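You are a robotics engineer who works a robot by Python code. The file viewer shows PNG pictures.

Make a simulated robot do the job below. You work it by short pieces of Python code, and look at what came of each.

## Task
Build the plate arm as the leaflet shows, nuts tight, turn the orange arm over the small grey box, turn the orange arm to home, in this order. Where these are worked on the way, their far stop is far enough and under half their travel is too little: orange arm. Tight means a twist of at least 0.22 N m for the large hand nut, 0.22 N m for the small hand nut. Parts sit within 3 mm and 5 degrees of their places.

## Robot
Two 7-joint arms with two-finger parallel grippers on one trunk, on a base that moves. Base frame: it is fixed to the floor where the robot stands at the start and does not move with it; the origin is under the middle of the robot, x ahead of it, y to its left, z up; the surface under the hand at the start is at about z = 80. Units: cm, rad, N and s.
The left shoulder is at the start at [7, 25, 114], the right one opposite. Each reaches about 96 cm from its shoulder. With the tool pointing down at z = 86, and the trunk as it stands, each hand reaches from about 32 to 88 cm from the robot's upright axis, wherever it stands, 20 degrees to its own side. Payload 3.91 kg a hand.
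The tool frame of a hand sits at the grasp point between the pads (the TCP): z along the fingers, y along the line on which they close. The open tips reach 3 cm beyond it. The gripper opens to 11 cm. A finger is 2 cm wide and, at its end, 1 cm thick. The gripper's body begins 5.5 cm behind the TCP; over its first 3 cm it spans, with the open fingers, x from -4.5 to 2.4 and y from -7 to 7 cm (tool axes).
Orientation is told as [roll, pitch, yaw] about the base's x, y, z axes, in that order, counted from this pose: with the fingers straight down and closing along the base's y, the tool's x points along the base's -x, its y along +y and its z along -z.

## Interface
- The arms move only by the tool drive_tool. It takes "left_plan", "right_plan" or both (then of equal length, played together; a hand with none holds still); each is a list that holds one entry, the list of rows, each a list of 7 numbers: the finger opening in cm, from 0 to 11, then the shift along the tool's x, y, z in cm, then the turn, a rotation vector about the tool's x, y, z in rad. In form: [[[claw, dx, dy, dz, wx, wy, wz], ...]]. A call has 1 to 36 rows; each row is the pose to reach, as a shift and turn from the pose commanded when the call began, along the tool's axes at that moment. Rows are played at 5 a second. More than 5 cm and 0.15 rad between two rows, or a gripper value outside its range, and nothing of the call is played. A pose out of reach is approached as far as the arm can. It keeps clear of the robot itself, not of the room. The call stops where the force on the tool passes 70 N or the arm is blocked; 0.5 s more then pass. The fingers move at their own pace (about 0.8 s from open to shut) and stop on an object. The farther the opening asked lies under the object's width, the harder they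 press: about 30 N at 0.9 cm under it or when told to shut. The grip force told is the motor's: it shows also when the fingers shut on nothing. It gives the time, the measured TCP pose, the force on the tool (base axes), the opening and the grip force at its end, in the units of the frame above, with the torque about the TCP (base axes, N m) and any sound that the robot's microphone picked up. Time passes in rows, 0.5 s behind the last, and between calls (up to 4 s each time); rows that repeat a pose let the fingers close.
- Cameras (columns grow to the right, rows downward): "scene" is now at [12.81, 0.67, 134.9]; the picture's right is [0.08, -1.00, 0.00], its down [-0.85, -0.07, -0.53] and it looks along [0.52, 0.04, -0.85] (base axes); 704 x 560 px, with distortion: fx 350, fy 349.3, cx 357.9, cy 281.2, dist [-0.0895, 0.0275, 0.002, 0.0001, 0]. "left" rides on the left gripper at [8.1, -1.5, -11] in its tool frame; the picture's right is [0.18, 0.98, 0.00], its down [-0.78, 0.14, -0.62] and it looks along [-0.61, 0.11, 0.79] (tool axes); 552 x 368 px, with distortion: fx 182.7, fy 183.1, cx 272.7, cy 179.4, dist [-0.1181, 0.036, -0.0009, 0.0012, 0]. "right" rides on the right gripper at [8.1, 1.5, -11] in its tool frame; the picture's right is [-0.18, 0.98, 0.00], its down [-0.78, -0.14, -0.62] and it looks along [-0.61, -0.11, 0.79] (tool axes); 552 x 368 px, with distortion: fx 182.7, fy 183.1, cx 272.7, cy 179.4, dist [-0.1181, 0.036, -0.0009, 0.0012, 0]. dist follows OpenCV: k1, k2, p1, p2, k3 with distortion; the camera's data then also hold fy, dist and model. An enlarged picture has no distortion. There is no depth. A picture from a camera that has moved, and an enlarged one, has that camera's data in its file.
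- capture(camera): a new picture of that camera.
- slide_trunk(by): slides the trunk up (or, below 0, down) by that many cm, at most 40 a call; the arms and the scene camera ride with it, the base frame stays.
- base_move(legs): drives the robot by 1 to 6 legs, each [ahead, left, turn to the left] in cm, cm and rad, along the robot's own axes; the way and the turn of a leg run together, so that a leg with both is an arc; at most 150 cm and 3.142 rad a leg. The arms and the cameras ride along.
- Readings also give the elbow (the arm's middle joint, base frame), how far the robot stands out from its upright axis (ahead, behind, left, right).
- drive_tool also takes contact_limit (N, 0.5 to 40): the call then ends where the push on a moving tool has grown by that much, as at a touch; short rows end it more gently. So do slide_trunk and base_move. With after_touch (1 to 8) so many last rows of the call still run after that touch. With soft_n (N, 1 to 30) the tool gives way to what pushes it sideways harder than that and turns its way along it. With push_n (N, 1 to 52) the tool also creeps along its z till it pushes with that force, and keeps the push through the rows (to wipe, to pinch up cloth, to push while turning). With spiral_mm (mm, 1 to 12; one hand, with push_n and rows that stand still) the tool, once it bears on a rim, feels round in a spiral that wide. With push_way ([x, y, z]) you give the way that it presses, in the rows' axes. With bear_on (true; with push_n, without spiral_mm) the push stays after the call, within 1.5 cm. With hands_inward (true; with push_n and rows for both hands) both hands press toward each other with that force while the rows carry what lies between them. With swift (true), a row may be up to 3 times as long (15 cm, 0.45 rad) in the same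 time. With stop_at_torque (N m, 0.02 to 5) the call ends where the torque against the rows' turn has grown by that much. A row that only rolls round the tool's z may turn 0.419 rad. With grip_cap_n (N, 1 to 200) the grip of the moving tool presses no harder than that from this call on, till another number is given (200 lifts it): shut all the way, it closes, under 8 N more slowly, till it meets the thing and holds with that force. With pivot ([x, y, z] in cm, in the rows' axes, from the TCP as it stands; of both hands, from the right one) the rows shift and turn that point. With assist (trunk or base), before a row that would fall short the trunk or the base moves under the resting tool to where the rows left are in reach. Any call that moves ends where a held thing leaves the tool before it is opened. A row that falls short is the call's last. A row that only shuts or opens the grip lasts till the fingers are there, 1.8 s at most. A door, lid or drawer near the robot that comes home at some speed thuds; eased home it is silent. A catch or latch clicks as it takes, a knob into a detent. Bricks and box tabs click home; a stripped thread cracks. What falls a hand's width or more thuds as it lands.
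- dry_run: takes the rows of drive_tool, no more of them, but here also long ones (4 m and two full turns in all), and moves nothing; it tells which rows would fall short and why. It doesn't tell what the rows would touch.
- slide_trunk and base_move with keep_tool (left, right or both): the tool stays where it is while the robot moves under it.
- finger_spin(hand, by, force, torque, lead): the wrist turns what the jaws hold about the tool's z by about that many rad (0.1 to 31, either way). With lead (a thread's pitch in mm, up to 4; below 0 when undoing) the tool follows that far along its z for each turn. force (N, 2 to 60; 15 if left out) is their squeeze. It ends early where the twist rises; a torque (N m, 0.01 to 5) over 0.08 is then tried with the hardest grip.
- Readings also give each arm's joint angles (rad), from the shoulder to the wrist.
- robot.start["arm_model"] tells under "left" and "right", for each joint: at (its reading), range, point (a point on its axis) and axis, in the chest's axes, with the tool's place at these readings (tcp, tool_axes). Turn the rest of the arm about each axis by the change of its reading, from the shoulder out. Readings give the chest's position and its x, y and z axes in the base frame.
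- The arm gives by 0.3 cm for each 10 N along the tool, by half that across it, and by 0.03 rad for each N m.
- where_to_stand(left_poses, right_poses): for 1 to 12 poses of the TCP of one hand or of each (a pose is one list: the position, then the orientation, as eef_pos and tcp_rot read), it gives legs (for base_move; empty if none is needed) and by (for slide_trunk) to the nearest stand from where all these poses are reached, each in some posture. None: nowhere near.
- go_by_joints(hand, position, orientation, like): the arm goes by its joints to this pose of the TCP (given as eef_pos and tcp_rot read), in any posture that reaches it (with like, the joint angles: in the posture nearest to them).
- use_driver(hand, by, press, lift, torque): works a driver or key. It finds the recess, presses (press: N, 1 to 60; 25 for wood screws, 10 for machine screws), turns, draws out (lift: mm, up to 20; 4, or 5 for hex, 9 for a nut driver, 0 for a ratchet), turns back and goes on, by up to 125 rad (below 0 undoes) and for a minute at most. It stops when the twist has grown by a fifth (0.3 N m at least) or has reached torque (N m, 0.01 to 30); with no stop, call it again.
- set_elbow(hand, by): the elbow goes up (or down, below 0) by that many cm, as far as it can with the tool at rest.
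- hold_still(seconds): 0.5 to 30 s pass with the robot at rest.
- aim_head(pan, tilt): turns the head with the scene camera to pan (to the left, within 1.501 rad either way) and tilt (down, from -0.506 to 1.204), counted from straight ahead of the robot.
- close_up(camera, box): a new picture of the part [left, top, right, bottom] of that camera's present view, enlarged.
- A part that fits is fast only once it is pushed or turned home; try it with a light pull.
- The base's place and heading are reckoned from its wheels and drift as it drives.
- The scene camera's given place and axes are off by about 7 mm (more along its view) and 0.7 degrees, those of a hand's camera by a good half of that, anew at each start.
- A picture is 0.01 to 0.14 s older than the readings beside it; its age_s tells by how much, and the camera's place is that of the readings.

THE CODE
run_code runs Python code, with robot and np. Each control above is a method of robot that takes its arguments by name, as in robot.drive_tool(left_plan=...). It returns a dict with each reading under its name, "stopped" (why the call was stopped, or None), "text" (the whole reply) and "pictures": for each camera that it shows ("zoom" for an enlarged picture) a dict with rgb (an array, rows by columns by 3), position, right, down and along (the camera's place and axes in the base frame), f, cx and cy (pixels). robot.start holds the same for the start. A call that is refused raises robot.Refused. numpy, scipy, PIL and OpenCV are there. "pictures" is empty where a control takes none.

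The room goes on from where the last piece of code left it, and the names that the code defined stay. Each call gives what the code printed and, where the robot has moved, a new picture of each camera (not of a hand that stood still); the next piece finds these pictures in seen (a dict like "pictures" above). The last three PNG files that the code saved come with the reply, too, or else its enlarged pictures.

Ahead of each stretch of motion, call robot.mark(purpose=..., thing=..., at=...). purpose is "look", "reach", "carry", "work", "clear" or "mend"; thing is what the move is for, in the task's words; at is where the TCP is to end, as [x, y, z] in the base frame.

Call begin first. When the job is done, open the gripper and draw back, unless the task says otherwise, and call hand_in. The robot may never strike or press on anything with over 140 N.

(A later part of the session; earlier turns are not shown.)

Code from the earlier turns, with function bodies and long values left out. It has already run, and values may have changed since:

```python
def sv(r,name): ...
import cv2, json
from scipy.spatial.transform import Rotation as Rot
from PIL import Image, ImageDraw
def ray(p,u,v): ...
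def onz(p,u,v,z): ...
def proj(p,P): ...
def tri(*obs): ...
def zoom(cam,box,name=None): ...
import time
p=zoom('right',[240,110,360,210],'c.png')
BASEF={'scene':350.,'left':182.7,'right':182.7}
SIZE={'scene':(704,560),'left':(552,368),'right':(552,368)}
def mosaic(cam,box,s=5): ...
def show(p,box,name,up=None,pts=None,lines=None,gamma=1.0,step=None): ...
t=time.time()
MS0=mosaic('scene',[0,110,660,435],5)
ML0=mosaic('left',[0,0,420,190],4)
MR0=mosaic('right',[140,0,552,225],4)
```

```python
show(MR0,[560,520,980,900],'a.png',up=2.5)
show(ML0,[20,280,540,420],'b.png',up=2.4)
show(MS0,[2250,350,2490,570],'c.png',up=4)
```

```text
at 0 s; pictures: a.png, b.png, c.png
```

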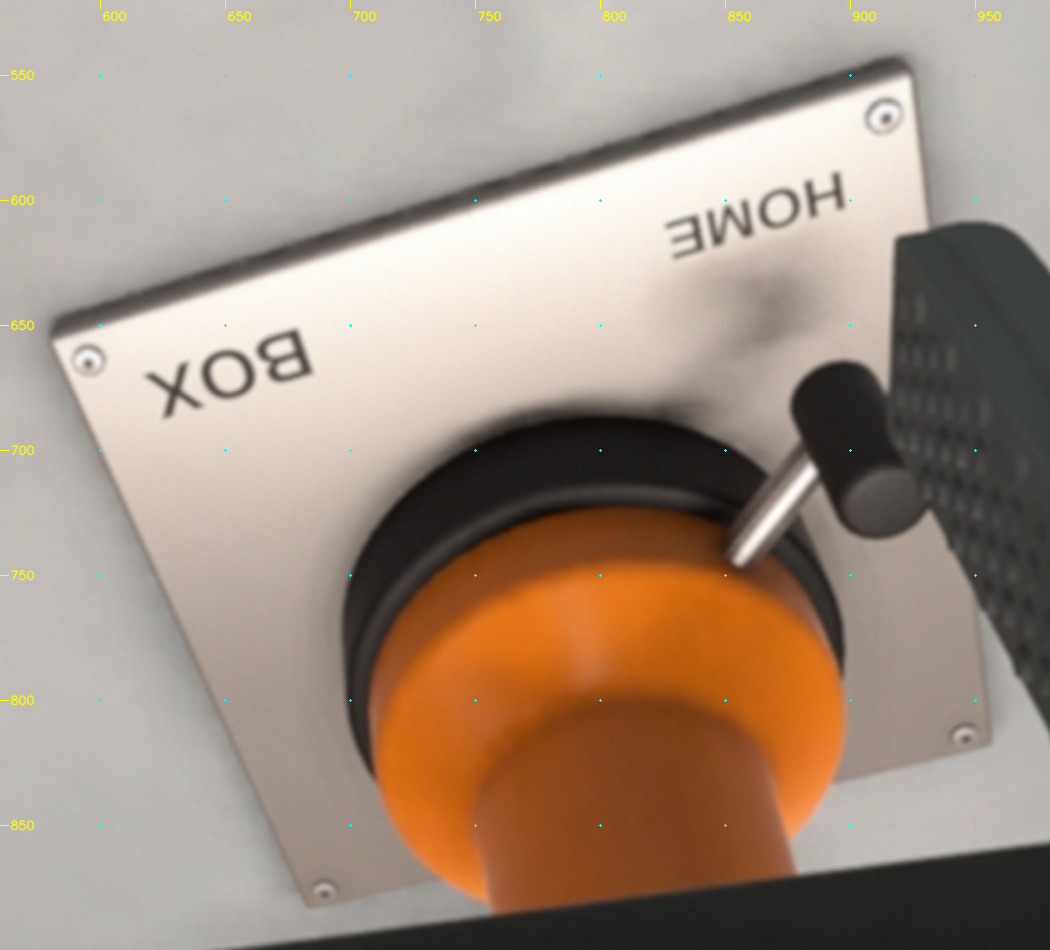

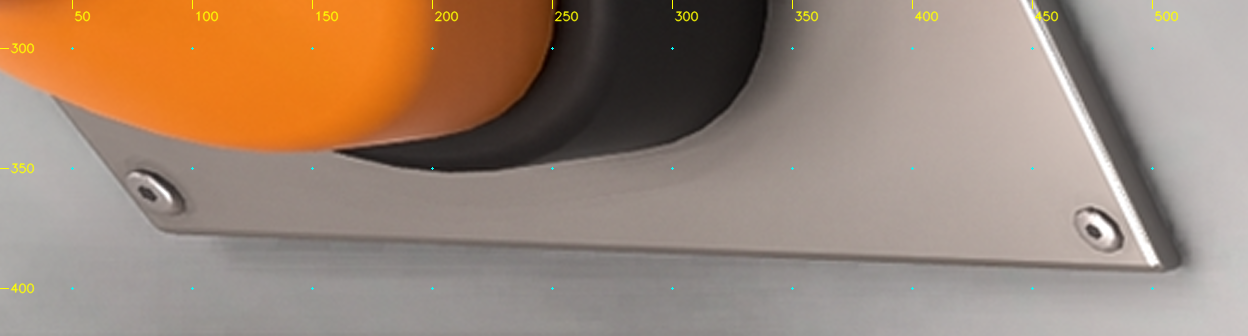

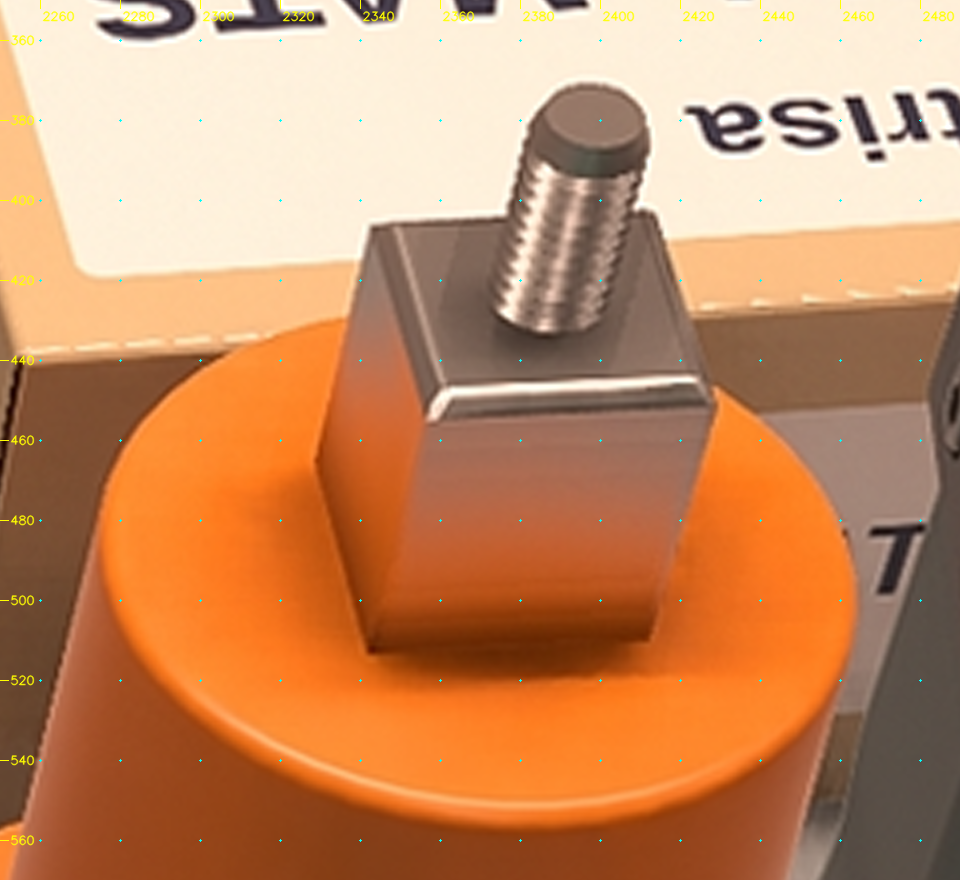

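```python
show(MS0,[1400,440,1800,600],'a.png',up=3)
show(ML0,[730,150,1170,630],'b.png',up=2.4)
show(MR0,[1180,540,1560,880],'c.png',up=3)
```

```text
at 0 s; pictures: a.png, b.png, c.png
```

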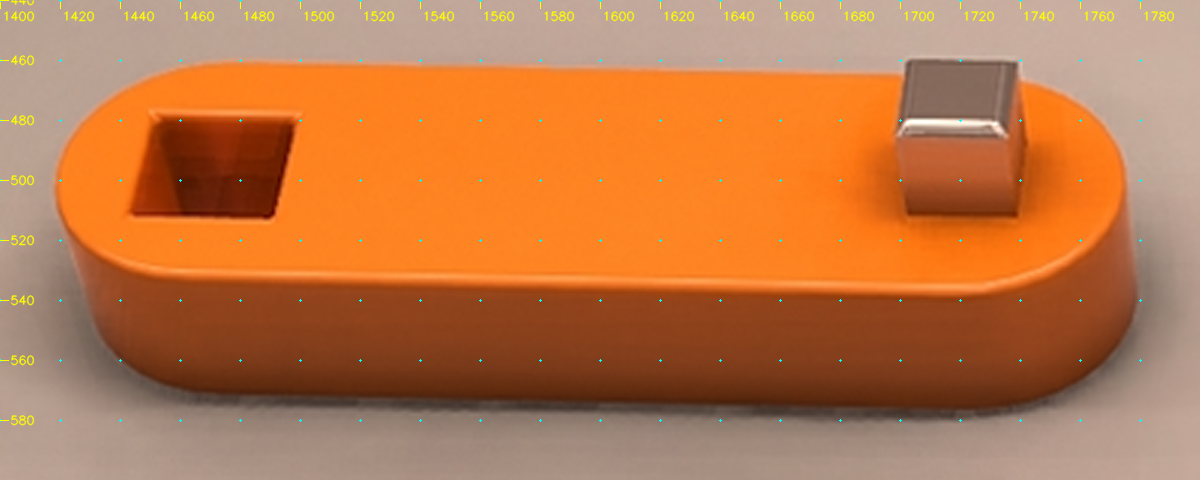

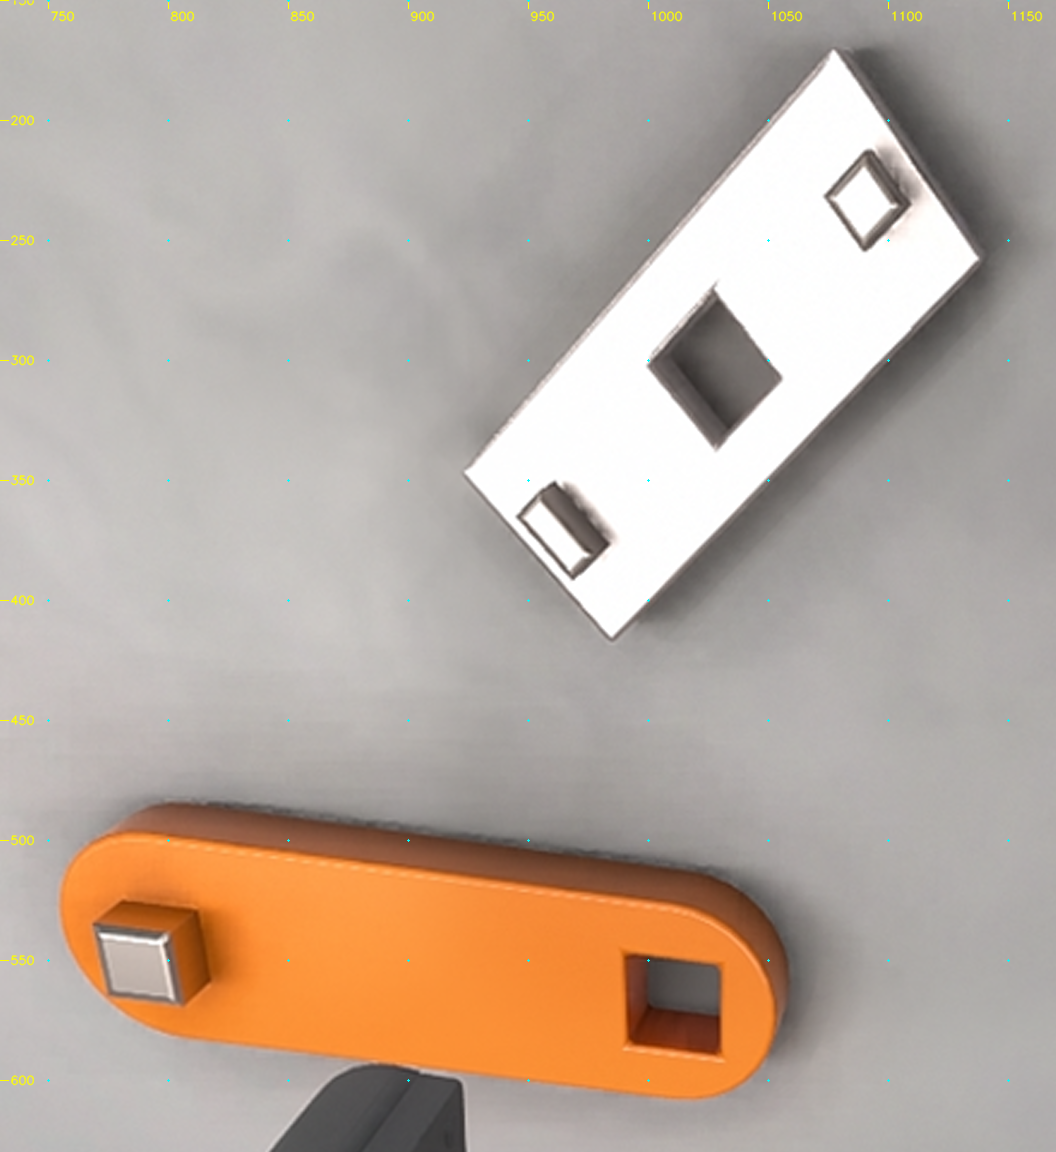

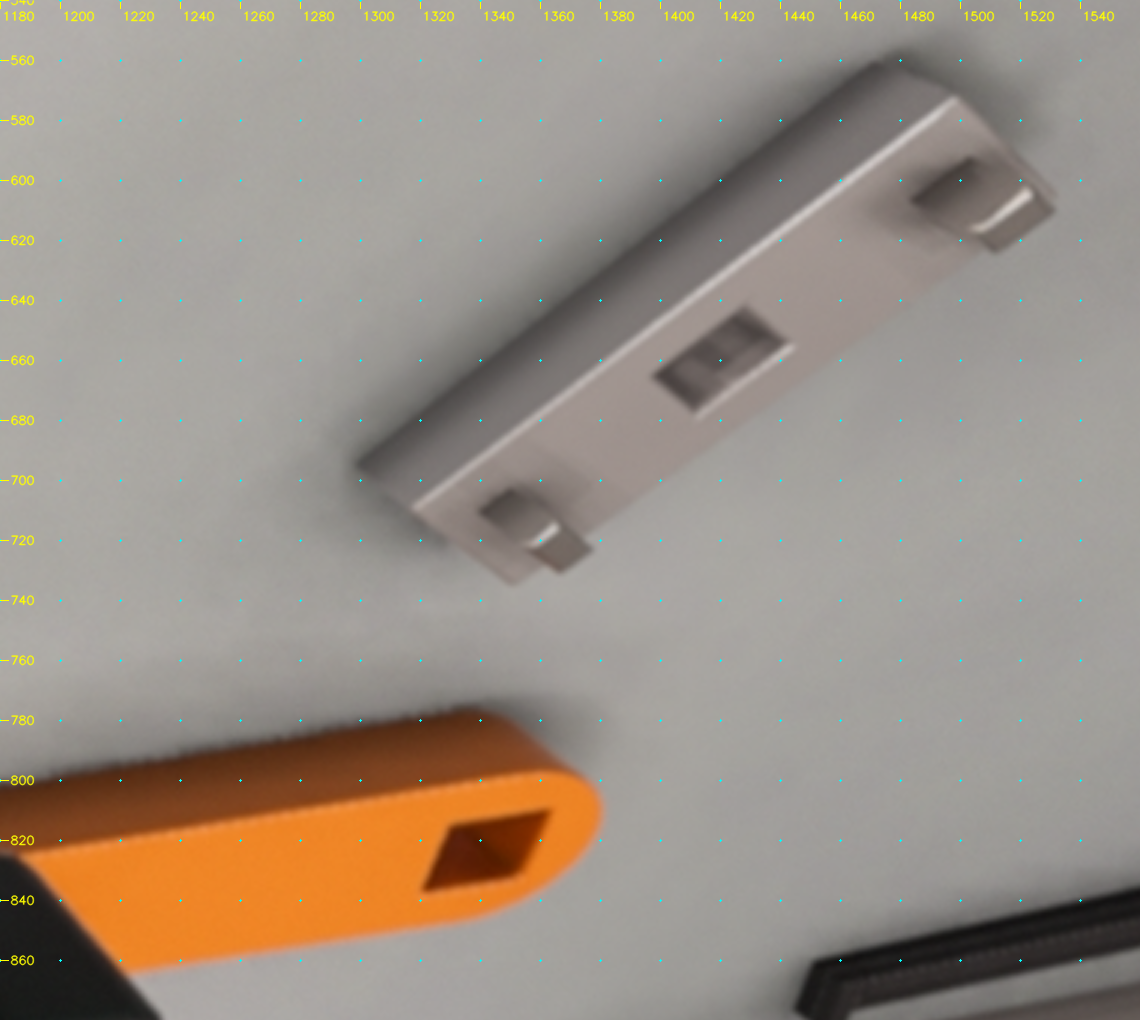

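```python
show(MS0,[700,350,1300,670],'a.png',up=2.2,gamma=0.7)
show(ML0,[1180,460,1630,770],'b.png',up=2.8,gamma=0.7)
show(MR0,[1420,610,1874,900],'c.png',up=2.8,gamma=0.7)
```

```text
at 0 s; pictures: a.png, b.png, c.png
```

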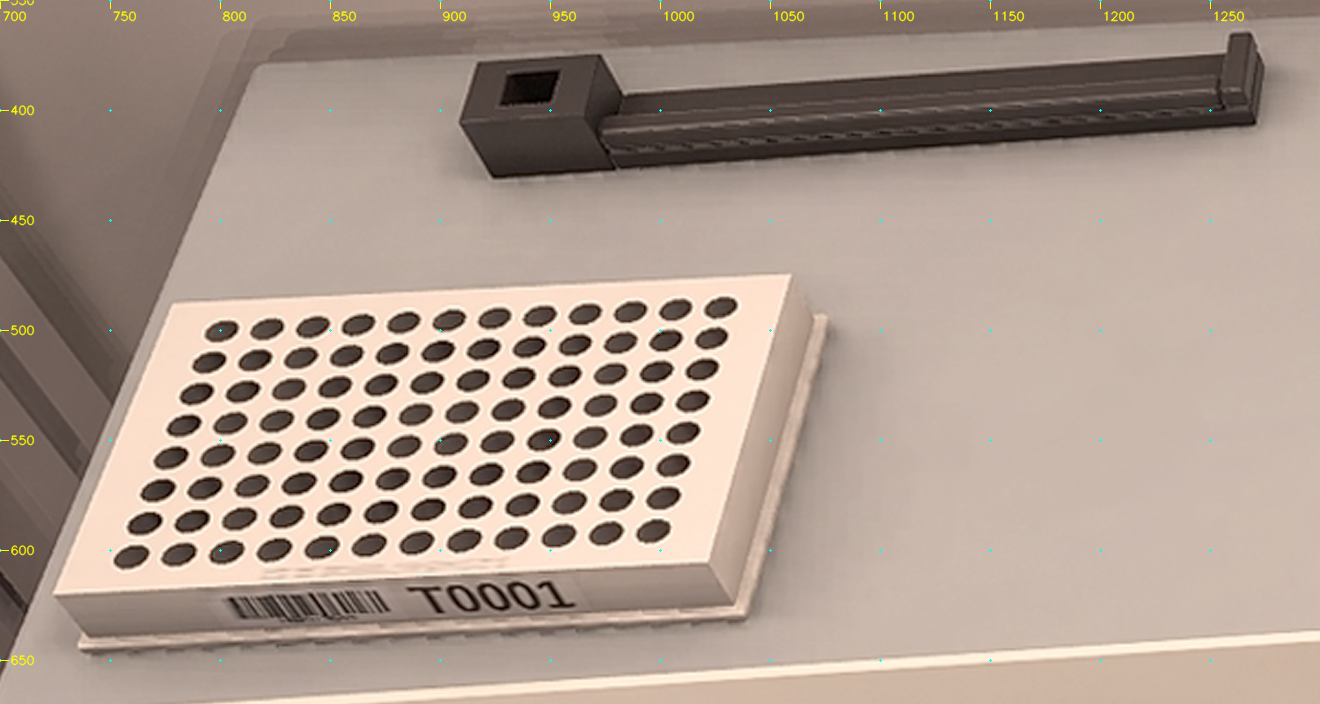

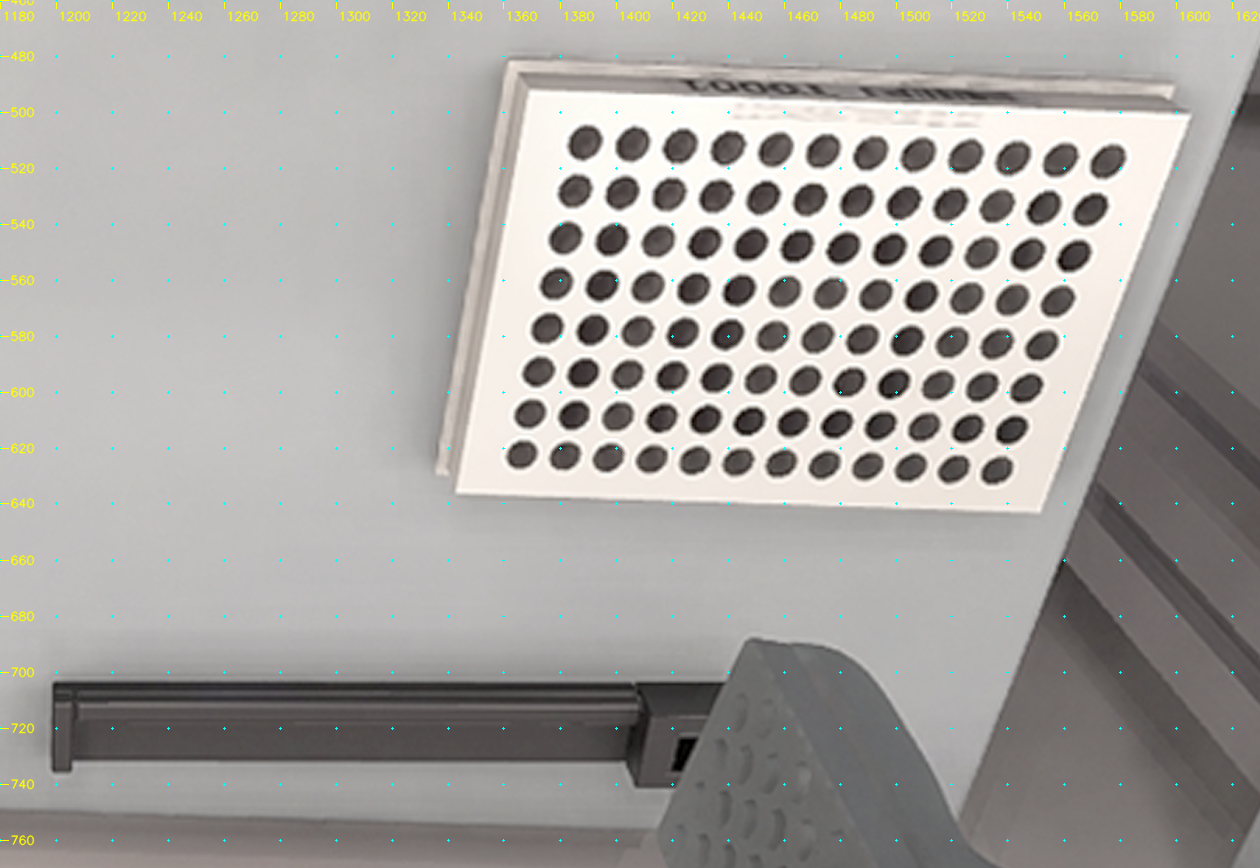

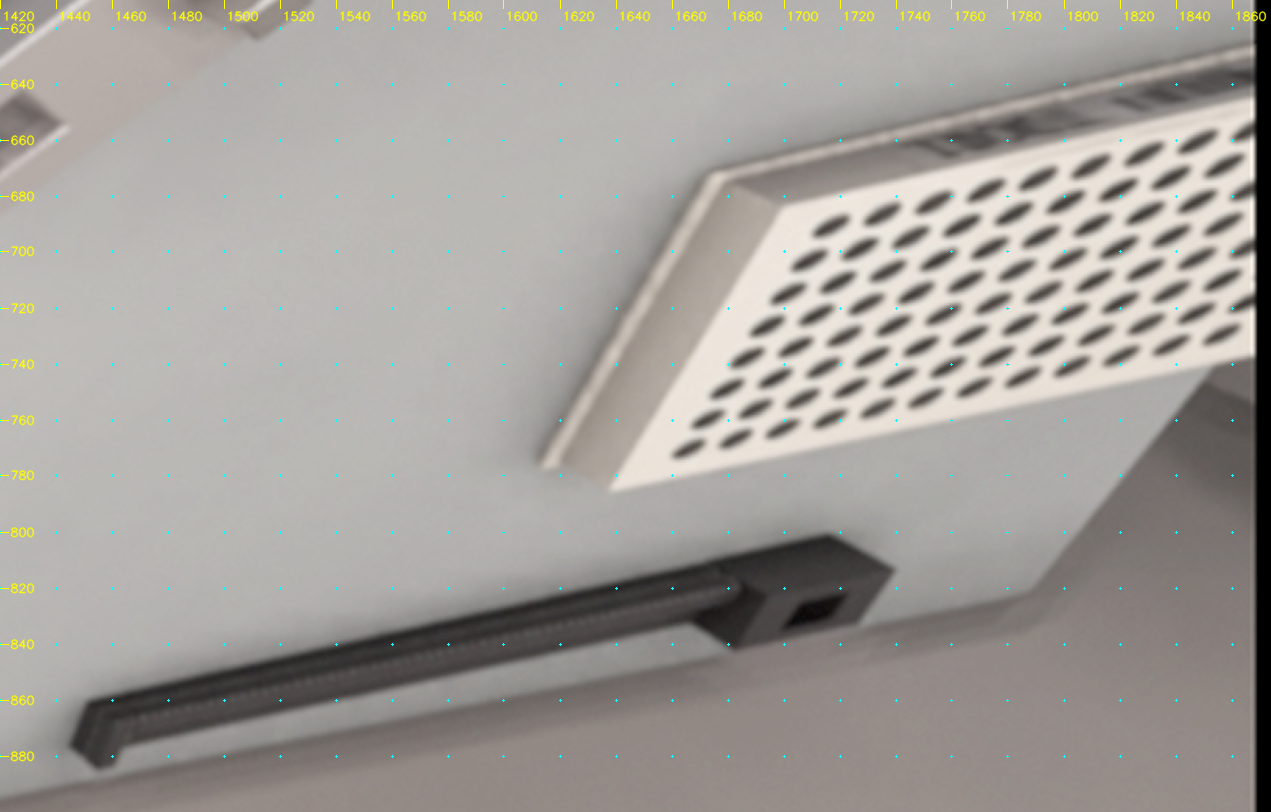

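```python
show(MS0,[2280,1370,2850,1540],'a.png',up=2.4,gamma=0.7)
show(MR0,[370,130,780,380],'b.png',up=3,gamma=0.7)
show(MS0,[1500,580,1800,1650],'c.png',up=1)
```

```text
at 0 s; pictures: a.png, b.png, c.png
```

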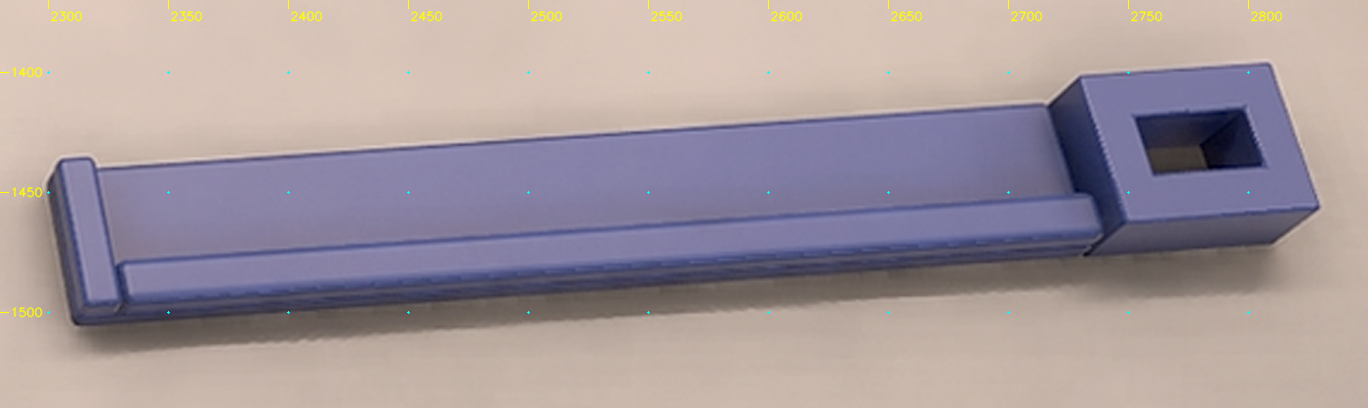

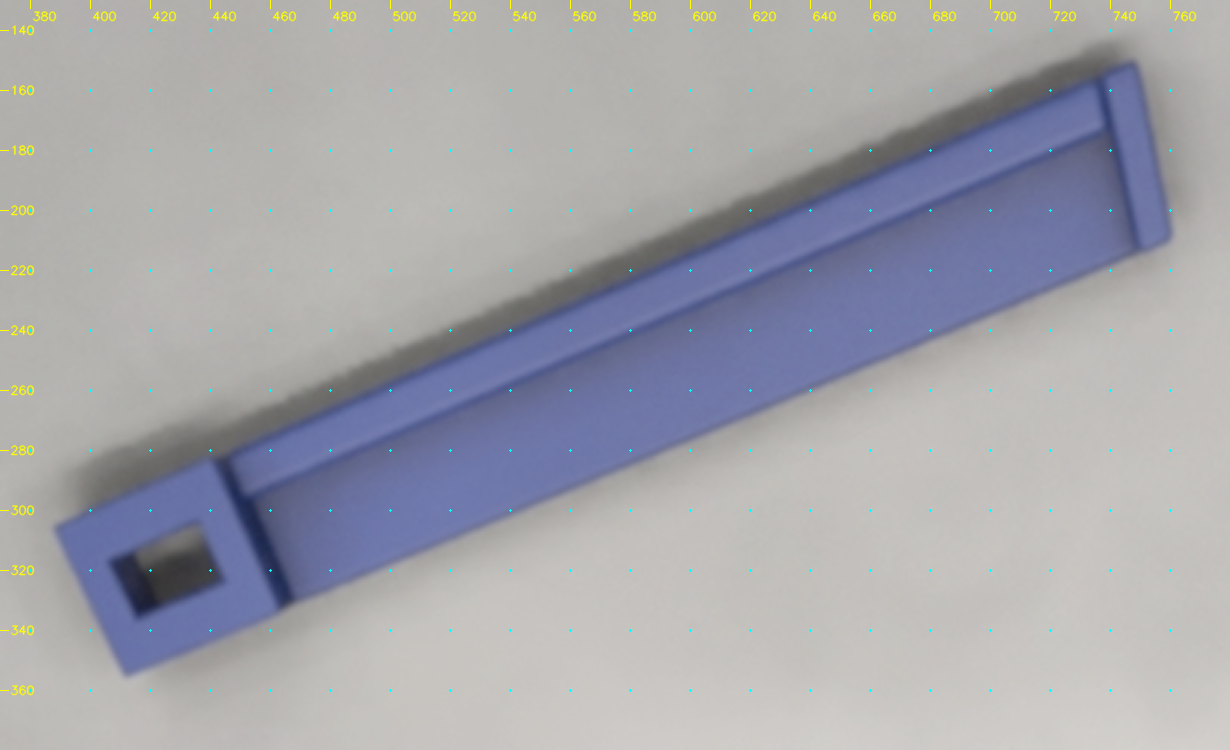

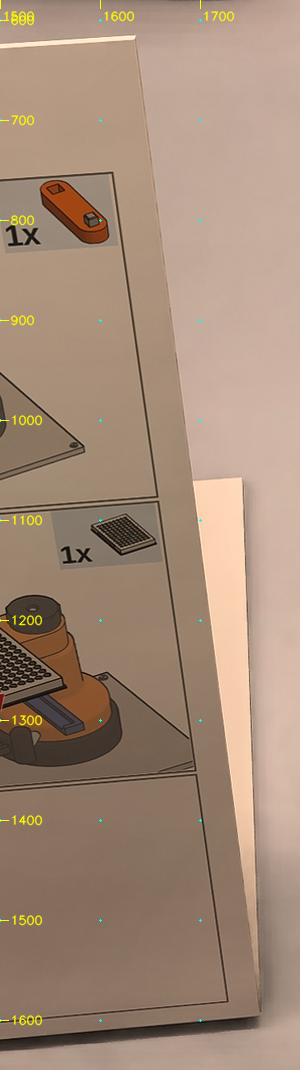

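```python
from scipy.optimize import least_squares
VIEWS={'S0':MS0,'L0':ML0,'R0':MR0}
OBS=[]  # view, name, u, v, sigma
def add(view,l,t,up,d,sig=1.0):
    for n,(x,y) in d.items():
        OBS[:]=[o for o in OBS if not(o[0]==view and o[1]==n)]
        OBS.append((view,n,l+x/up,t+y/up,sig))
add('S0',2730,820,1.8,dict(LhFL=(492,754),LhFR=(626,731),LhNR=(700,865),LhNL=(559,884),LpFL=(182,142),LpNL=(227,221)))
add('R0',200,400,2.6,dict(LhNL=(211,164),LhNR=(104,219),LhFR=(202,349),LhFL=(307,295),LpNL=(651,798),LpFL=(702,863)))
add('S0',2020,580,1.8,dict(sFL=(66,79),sNL=(160,734),sNR=(1048,682),hand=(292,322)),0.7)
add('R0',560,520,2.5,dict(sNL=(885,117),sNR=(88,362),sFL=(966,738),sFR=(324,891),hand=(883,503)),0.6)
add('L0',20,280,2.4,dict(sFR=(148,193),sFL=(1094,231)),0.7)
add('S0',1400,440,3,dict(ShFL=(150,112),ShFR=(301,115),ShNR=(276,221),ShNL=(127,217),Sp=(955,91)))
add('L0',730,150,2.4,dict(ShNR=(622,950),ShNL=(725,963),ShFL=(724,1059),ShFR=(625,1046),Sp=(135,962),Ph1=(716,286),Ph2=(647,364),Ph3=(717,450),Ph4=(783,379),Pc1=(835,49),Pc2=(464,472),Pc3=(612,640),Pc4=(981,258)))
add('R0',1180,540,3,dict(ShNR=(449,826),ShNL=(553,809),ShFL=(522,876),ShFR=(420,893),Ph1=(746,304),Ph2=(652,376),Ph3=(695,417),Ph4=(793,345),Pc1=(955,96),Pc2=(413,509),Pc3=(513,585),Pc4=(1057,192)),1.2)
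add('S0',700,350,2.2,dict(wFL=(221,331),wFR=(721,307),wNR=(653,531),wNL=(131,557),WcFL=(173,303),WcFR=(792,274),WcNR=(709,562),WcNL=(54,594),KFL=(478,62),KFR=(601,54),KNR=(585,114),KNL=(459,122),Kh=(530,88)),0.7)
add('L0',1180,460,2.8,dict(wNR=(585,142),wNL=(1108,160),wFL=(997,470),wFR=(521,455),WcNR=(528,90),WcNL=(1190,115),WcFL=(1041,513),WcFR=(456,493),KFR=(636,786),KNR=(648,713)),0.6)
add('R0',1420,610,2.8,dict(wNR=(831,225),wFR=(688,449),WcNR=(783,206),WcFR=(609,491),KNL=(895,570),KFL=(858,626),KFR=(733,650),KNR=(768,596),Kh=(815,610)),0.8)
add('S0',2280,1370,2.4,dict(BFL=(1080,76),BFR=(1271,63),BNR=(1320,208),BNL=(1126,222),BhFL=(1133,115),BhFR=(1247,106),BhNR=(1268,168),BhNL=(1153,176),BtF=(78,160),BtN=(101,308)))
add('R0',370,130,3,dict(BNR=(54,527),BNL=(213,459),BFL=(280,610),BFR=(125,678),BhNR=(107,561),BhNL=(201,519),BhFL=(226,581),BhFR=(134,621),BtN=(1121,68),BtF=(1157,243)))
add('S0',1500,580,1,dict(stand=(243,478)),1.5); add('R0',0,0,1,dict(stand=(1183,446)),1.5)
LEVEL=[['sFL','sNL','sNR','sFR'],['wFL','wFR','wNR','wNL','WcFL','WcFR','WcNR','WcNL'],['LhFL','LhFR','LhNR','LhNL','LpFL','LpNL'],['ShFL','ShFR','ShNR','ShNL'],['Ph1','Ph2','Ph3','Ph4','Pc1','Pc2','Pc3','Pc4'],['KFL','KFR','KNR','KNL','Kh'],['BFL','BFR','BNR','BNL','BhFL','BhFR','BhNR','BhNL']]
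CAMS=['scene','left','right']; CORR={c:np.zeros(6) for c in CAMS}; VC={}; PT={}
EXTRA=[]
def camR(p): return np.stack([p['right'],p['down'],p['along']],1)
def orth(R): U,_,V=np.linalg.svd(R); return U@V
def cor(p,c=None,v=None,cam=None):
    cam=cam or p['cam']; c=CORR[cam] if c is None else c
    if v is not None: c=c+v
    R=orth(camR(p)); R2=R@Rot.from_rotvec(c[3:]).as_matrix()
    q=dict(p); q.update(position=np.array(p['position'])+R@c[:3],right=R2[:,0],down=R2[:,1],along=R2[:,2]); return q
def V(n): return cor(VIEWS[n],v=VC.get(n))
def pproj(p,P):
    c=(np.atleast_2d(P)-p['position'])@camR(p); return np.stack([p['cx']+p['f']*c[:,0]/c[:,2],p['cy']+p['f']*c[:,1]/c[:,2]],1)
def BA(verbose=True):
    names=sorted({o[1] for o in OBS}); vs=sorted({o[0] for o in OBS})
    for n in names:
        if n not in PT:
            ob=[(cor(VIEWS[o[0]]),o[2],o[3]) for o in OBS if o[1]==n]
            PT[n]=tri(*ob)[0] if len(ob)>1 else onz(*ob[0],82)
    ni={n:i for i,n in enumerate(names)}
    x0=np.concatenate([CORR[c] for c in CAMS]+[VC.get(v,np.zeros(6)) for v in vs]+[PT[n] for n in names])
    byv={v:[o for o in OBS if o[0]==v] for v in vs}
    def res(x):
        C=x[:18].reshape(3,6);W=x[18:18+6*len(vs)].reshape(-1,6);P=x[18+6*len(vs):].reshape(-1,3);r=[]
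        for k,v in enumerate(vs):
            p=cor(VIEWS[v],C[CAMS.index(VIEWS[v]['cam'])],W[k]);ob=byv[v]
            r.append(((pproj(p,P[[ni[o[1]] for o in ob]])-[[o[2],o[3]] for o in ob])/np.array([o[4] for o in ob])[:,None]).ravel())
        r.append(C[0]/[.4,.4,.6,.007,.007,.007]);r.append((C[1:]/[.25,.25,.3,.004,.004,.004]).ravel())
        r.append((W/[.04,.04,.04,.0015,.0015,.0015]).ravel())
        for g in LEVEL:
            z=P[[ni[n] for n in g if n in ni],2]; r.append((z-z.mean())/0.02)
        D={n:P[ni[n]] for n in names}
        for e in EXTRA: r.append(np.atleast_1d(e(D)))
        return np.concatenate(r)
    s=least_squares(res,x0,loss='soft_l1',f_scale=2,x_scale='jac',max_nfev=60);x=s.x
    for i,c in enumerate(CAMS): CORR[c]=x[6*i:6*i+6]
    for k,v in enumerate(vs): VC[v]=x[18+6*k:24+6*k]
    P=x[18+6*len(vs):].reshape(-1,3)
    for n in names: PT[n]=P[ni[n]]
    cov=np.linalg.pinv(s.jac.T@s.jac);sd=np.sqrt(np.diag(cov))
    if verbose:
        for i,c in enumerate(CAMS): print(c,CORR[c][:3],np.degrees(CORR[c][3:]),'sd',sd[6*i:6*i+3],np.degrees(sd[6*i+3:6*i+6]))
        for v in vs:
            e=np.array([pproj(V(v),PT[o[1]])[0]-o[2:4] for o in byv[v]]);w=np.argmax(np.abs(e).max(1))
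            print(v,'rms %.2f'%np.sqrt((e**2).mean()),'worst',byv[v][w][1],e[w],VC[v][:3],np.degrees(VC[v][3:]))
    return {n:sd[18+6*len(vs)+3*ni[n]:][:3] for n in names}
SD=BA()
for n in sorted(PT): print(n,PT[n],SD[n])
```

```text
scene [-0.048 -0.088  0.129] [0.137 0.084 0.289] sd [0.213 0.219 0.319] [0.165 0.177 0.168]
left [-0.09  -0.021  0.46 ] [-0.032 -0.15  -0.227] sd [0.228 0.21  0.319] [0.202 0.156 0.16 ]
right [ 0.004 -0.023 -0.579] [-0.041  0.53   0.075] sd [0.219 0.186 0.294] [0.154 0.176 0.152]
L0 rms 0.30 worst ShNL [-1.099  0.607] [-0.002 -0.001  0.007] [-0.004 -0.02  -0.029]
R0 rms 0.52 worst LhNR [-2.02   0.566] [ 0.    -0.001 -0.007] [-0.006  0.051  0.01 ]
S0 rms 0.27 worst LhNR [-1.059  0.135] [-0.    -0.001  0.001] [0.006 0.004 0.013]
BFL [ 33.706 -22.742  81.436] [0.254 0.291 0.419]
BFR [ 34.102 -25.29   81.434] [0.257 0.307 0.419]
BNL [ 31.787 -23.031  81.434] [0.255 0.292 0.419]
BNR [ 32.161 -25.56   81.435] [0.258 0.308 0.419]
BhFL [ 33.225 -23.362  81.436] [0.255 0.294 0.419]
BhFR [ 33.464 -24.869  81.436] [0.257 0.304 0.419]
BhNL [ 32.43  -23.473  81.435] [0.255 0.295 0.419]
BhNR [ 32.664 -24.986  81.433] [0.257 0.305 0.419]
BtF [31.726 -9.644 80.963] [0.244 0.224 0.424]
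BtN [29.841 -9.907 80.775] [0.245 0.226 0.424]
KFL [77.436 53.486 81.315] [0.432 0.397 0.44 ]
KFR [77.864 50.981 81.313] [0.432 0.38  0.44 ]
KNL [75.547 53.139 81.312] [0.42  0.393 0.44 ]
KNR [75.944 50.576 81.321] [0.419 0.376 0.44 ]
Kh [76.685 52.068 81.316] [0.426 0.387 0.44 ]
LhFL [ 39.517 -31.967  82.626] [0.269 0.357 0.43 ]
LhFR [ 40.147 -34.47   82.628] [0.274 0.376 0.43 ]
LhNL [ 37.056 -32.552  82.626] [0.267 0.36  0.429]
LhNR [ 37.603 -35.08   82.627] [0.271 0.38  0.43 ]
LpFL [ 52.936 -28.995  82.626] [0.312 0.342 0.43 ]
LpNL [ 51.043 -29.522  82.625] [0.304 0.345 0.43 ]
Pc1 [53.596 27.589 81.684] [0.283 0.236 0.408]
Pc2 [61.042 21.17  81.685] [0.31  0.22  0.408]
Pc3 [63.477 23.969 81.679] [0.323 0.231 0.408]
Pc4 [55.977 30.414 81.68 ] [0.294 0.25  0.408]
Ph1 [57.273 25.749 81.684] [0.296 0.232 0.408]
Ph2 [58.657 24.592 81.689] [0.301 0.229 0.408]
Ph3 [59.808 25.897 81.682] [0.307 0.234 0.408]
Ph4 [58.448 27.054 81.683] [0.301 0.237 0.408]
ShFL [71.676 26.741 82.216] [0.366 0.248 0.411]
ShFR [71.766 24.535 82.222] [0.366 0.24  0.411]
ShNL [69.493 26.596 82.214] [0.354 0.245 0.411]
ShNR [69.575 24.422 82.221] [0.353 0.237 0.41 ]
Sp [71.028 14.623 83.945] [0.358 0.215 0.402]
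WcFL [69.778 56.825 81.294] [0.383 0.407 0.426]
WcFR [71.558 44.637 81.297] [0.382 0.332 0.426]
WcNL [61.781 55.649 81.296] [0.34  0.394 0.426]
WcNR [63.558 43.456 81.299] [0.336 0.319 0.425]
hand [53.071 -4.626 88.093] [0.281 0.208 0.382]
sFL [66.257 -0.159 80.894] [0.336 0.215 0.412]
sFR [ 68.914 -18.341  80.883] [0.36  0.294 0.413]
sNL [48.137 -2.815 80.888] [0.256 0.205 0.413]
sNR [ 50.824 -21.007  80.887] [0.277 0.292 0.413]
stand [44.467 10.264 80.337] [0.262 0.202 0.444]
wFL [69.045 55.488 81.297] [0.378 0.398 0.426]
wFR [70.5   45.708 81.297] [0.376 0.338 0.426]
wNL [62.82  54.581 81.299] [0.344 0.387 0.426]
wNR [64.27  44.814 81.299] [0.341 0.327 0.425]
at 0 s; pictures: none, as the robot has not moved
```

```python
EXTRA[:]=[lambda D:(np.array([np.linalg.norm(D['wFL']-D['wFR'])-9.9,np.linalg.norm(D['wNL']-D['wNR'])-9.9,np.linalg.norm(D['wFL']-D['wNL'])-6.3,np.linalg.norm(D['wFR']-D['wNR'])-6.3]))/0.02]
SD=BA()
C0=np.mean([PT[n] for n in('sFL','sFR','sNL','sNR')],0);print('centre',C0)
d=(PT['sFL']-PT['sNL']+PT['sFR']-PT['sNR']);e=(PT['sFL']-PT['sFR']+PT['sNL']-PT['sNR'])
print('yaw',np.degrees(np.arctan2(d[1],d[0])),np.degrees(np.arctan2(e[1],e[0]))-90)
S=V('S0')
def onaxis(p,u,v,c):
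    o,r=ray(p,u,v);t=((np.array(c[:2])-o[:2])@r[:2])/(r[:2]@r[:2]);return o+t*r
f=lambda x,y:(2250+x/4,350+y/4)
print('stud top',onaxis(S,*f(594,115),C0))
for z in(93.5,94,94.5,95):
    a=[onz(S,*f(*q),z) for q in[(370,653),(650,640),(316,462)]];print(z,(a[1]+a[2])/2,np.linalg.norm(a[0]-a[1]),np.linalg.norm(a[0]-a[2]),np.degrees(np.arctan2(*(a[2]-a[0])[1::-1])),np.degrees(np.arctan2(*(a[0]-a[1])[1::-1]))-90)
for z in(96,96.5,97,97.5):
    a=[onz(S,*f(*q),z) for q in[(428,420),(717,405),(370,228)]];print(z,(a[1]+a[2])/2,np.linalg.norm(a[0]-a[1]),np.linalg.norm(a[0]-a[2]))
Lh=np.mean([PT['Lh'+n] for n in('FL','FR','NL','NR')],0)
g=lambda x,y:(2730+x/1.8,820+y/1.8)
Lp=(PT['LpFL']+onz(S,*g(319,209),PT['LpFL'][2]))/2
print('Lh',Lh,'Lp',Lp,np.linalg.norm(Lp-Lh),np.degrees(np.arctan2(*(Lp-Lh)[1::-1])),'stud',onaxis(S,*g(341,55),Lp),'pegtop',onaxis(S,*g(300,113),Lp))
print('edges',onz(S,*g(300,560),Lh[2]),onz(S,*g(580,490),Lh[2]))
Sh=np.mean([PT['Sh'+n] for n in('FL','FR','NL','NR')],0);print('Sh',Sh,np.linalg.norm((PT['Sp']-Sh)[:2]),np.degrees(np.arctan2(*(PT['Sp']-Sh)[1::-1])))
# leaflet
BR=onz(S,1760,1595,80.3);print('leaf BR',BR,'bottom edge', onz(S,1250,1640,80.3))
show(MR0,[1150,0,1874,480],'a.png',up=1.6)
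print(robot.dry_run.__doc__)
```

```text
scene [-0.038 -0.071  0.103] [0.132 0.079 0.292] sd [0.209 0.203 0.299] [0.162 0.175 0.168]
left [-0.061  0.     0.486] [-0.033 -0.147 -0.222] sd [0.19  0.192 0.303] [0.195 0.155 0.158]
right [-0.023 -0.031 -0.569] [-0.038  0.53   0.077] sd [0.184 0.185 0.293] [0.152 0.175 0.151]
L0 rms 0.30 worst ShNL [-1.088  0.601] [-0.002  0.     0.007] [-0.005 -0.02  -0.029]
R0 rms 0.52 worst LhNR [-2.014  0.568] [-0.001 -0.001 -0.007] [-0.005  0.051  0.011]
S0 rms 0.28 worst LhNR [-1.057  0.137] [-0.    -0.001  0.   ] [0.006 0.004 0.013]
centre [ 58.565 -10.604  80.819]
yaw 8.361418208464345 8.35615294684142
stud top [58.74  -9.844 99.662]
93.5 [ 60.977 -10.388  93.5  ] 2.39661148119481 2.3739587612516226 8.742526890898294 8.16788122359118
94 [ 60.396 -10.254  94.   ] 2.3676318450549636 2.3452530400065057 8.742526890898203 8.16788122359165
94.5 [ 59.815 -10.119  94.5  ] 2.3386522089151147 2.316547318761361 8.742526890898217 8.16788122359145
95 [59.234 -9.985 95.   ] 2.3096725727752663 2.2878415975162163 8.742526890898231 8.167881223591223
96 [ 60.936 -10.361  96.   ] 2.3897306548676394 2.361570746096346
96.5 [ 60.318 -10.218  96.5  ] 2.3589747301080055 2.3311772404376376
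97 [ 59.7   -10.075  97.   ] 2.328218805348375 2.3007837347789417
97.5 [59.082 -9.933 97.5  ] 2.297462880588743 2.270390229120246
Lh [ 38.584 -33.572  82.563] Lp [ 52.217 -30.248  82.561] 14.0322604864443 13.70326536156437 stud [ 52.248 -30.208  86.51 ] pegtop [ 52.209 -30.258  84.693]
edges [ 43.305 -29.392  82.563] [ 45.252 -35.013  82.563]
Sh [70.679 25.602 82.152] 10.973903722215386 -87.90935792725868
leaf BR [25.644  7.16  80.3  ] bottom edge [23.138 22.281 80.3  ]
None
at 0 s; pictures: a.png
```

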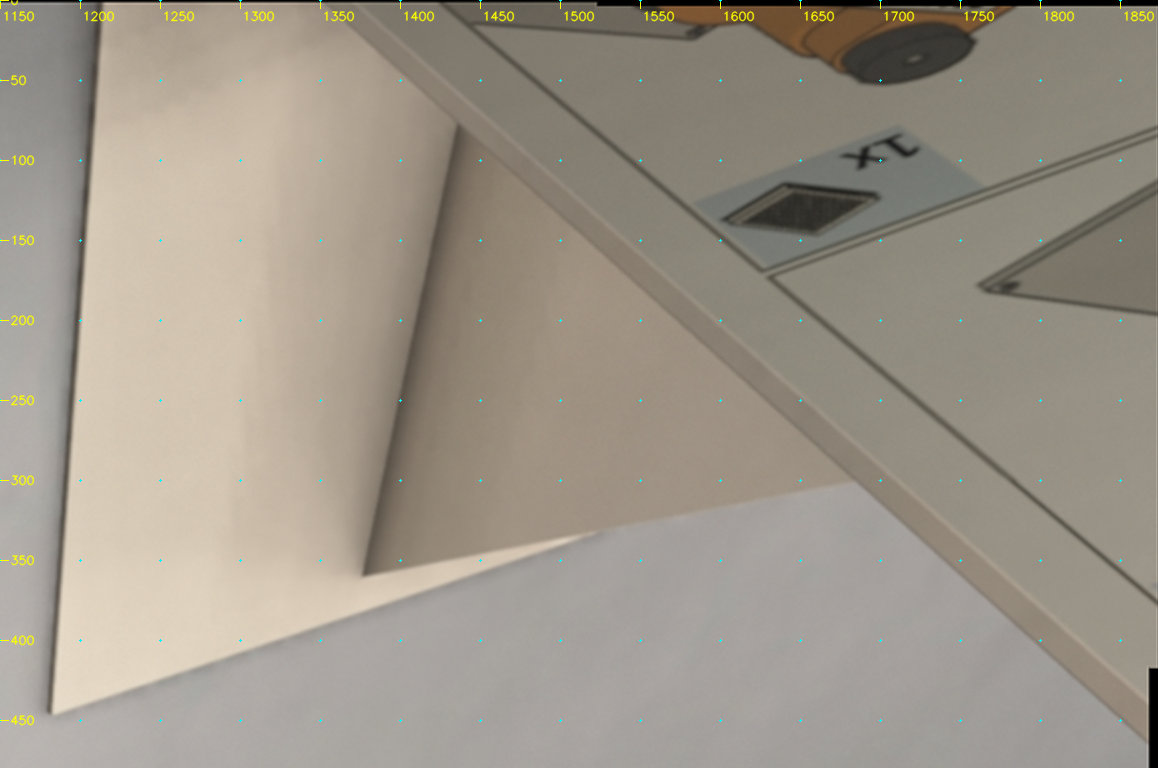

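```python
def onplane(p,u,v,P,n):
    o,r=ray(p,u,v);return o+r*((np.array(P)-o)@n)/(r@n)
a=np.radians(9.4);nl=np.array([-np.sin(a),np.cos(a),0])
TR=onplane(S,1635,617,BR,nl);print('leaf TR',TR, onplane(V('R0'),1870,460,BR,nl),onplane(V('R0'),1500,125,BR,nl))
print('top edge left',onz(S,10,722,TR[2]))
print('strut foot',onz(V('R0'),1377,359,80.3),onz(V('R0'),1436,78,80.3))
YAW=np.radians(8.36);ex=np.array([np.cos(YAW),np.sin(YAW),0]);ey=np.array([-np.sin(YAW),np.cos(YAW),0]);ez=np.array([0,0,1.])
AX=C0+2.0*ex
def circ(c,r,z,n=72): t=np.linspace(0,2*np.pi,n);return np.stack([c[0]+r*np.cos(t),c[1]+r*np.sin(t),np.full(n,z)],1)
cs=[circ(AX,6.0,80.7),circ(AX,6.0,83.0),circ(AX,3.2,93.87)]
show(MS0,[2100,350,2560,900],'a.png',up=1.8,lines=[pproj(S,c) for c in cs])
show(MR0,[650,650,980,900],'b.png',up=3,lines=[pproj(V('R0'),c) for c in cs])
show(ML0,[0,0,540,420],'c.png',up=2,lines=[pproj(V('L0'),c) for c in cs[:2]])
print('handle',PT['hand'],np.linalg.norm((PT['hand']-AX)[:2]),np.degrees(np.arctan2(*(PT['hand']-AX)[1::-1]))-8.36)
print('black nut hole',onz(V('L0'),1686,12,82), 'table edge',onz(V('L0'),1810,0,80),onz(V('L0'),1530,745,80))
print('white nut',onz(S,2153,1672,81.6))
```

```text
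leaf TR [ 40.33    9.591 106.589] [ 39.176   9.4   103.824] [33.226  8.415 93.527]
top edge left [ 34.641  43.57  106.589]
strut foot [42.113 18.228 80.3  ] [32.291 16.588 80.3  ]
handle [53.095 -4.642 88.036] 9.361980002003179 134.35540719170433
black nut hole [45.251 49.087 82.   ] table edge [43.644 54.409 80.   ] [77.509 59.864 80.   ]
white nut [24.058 -4.671 81.6  ]
at 0 s; pictures: a.png, b.png, c.png
```

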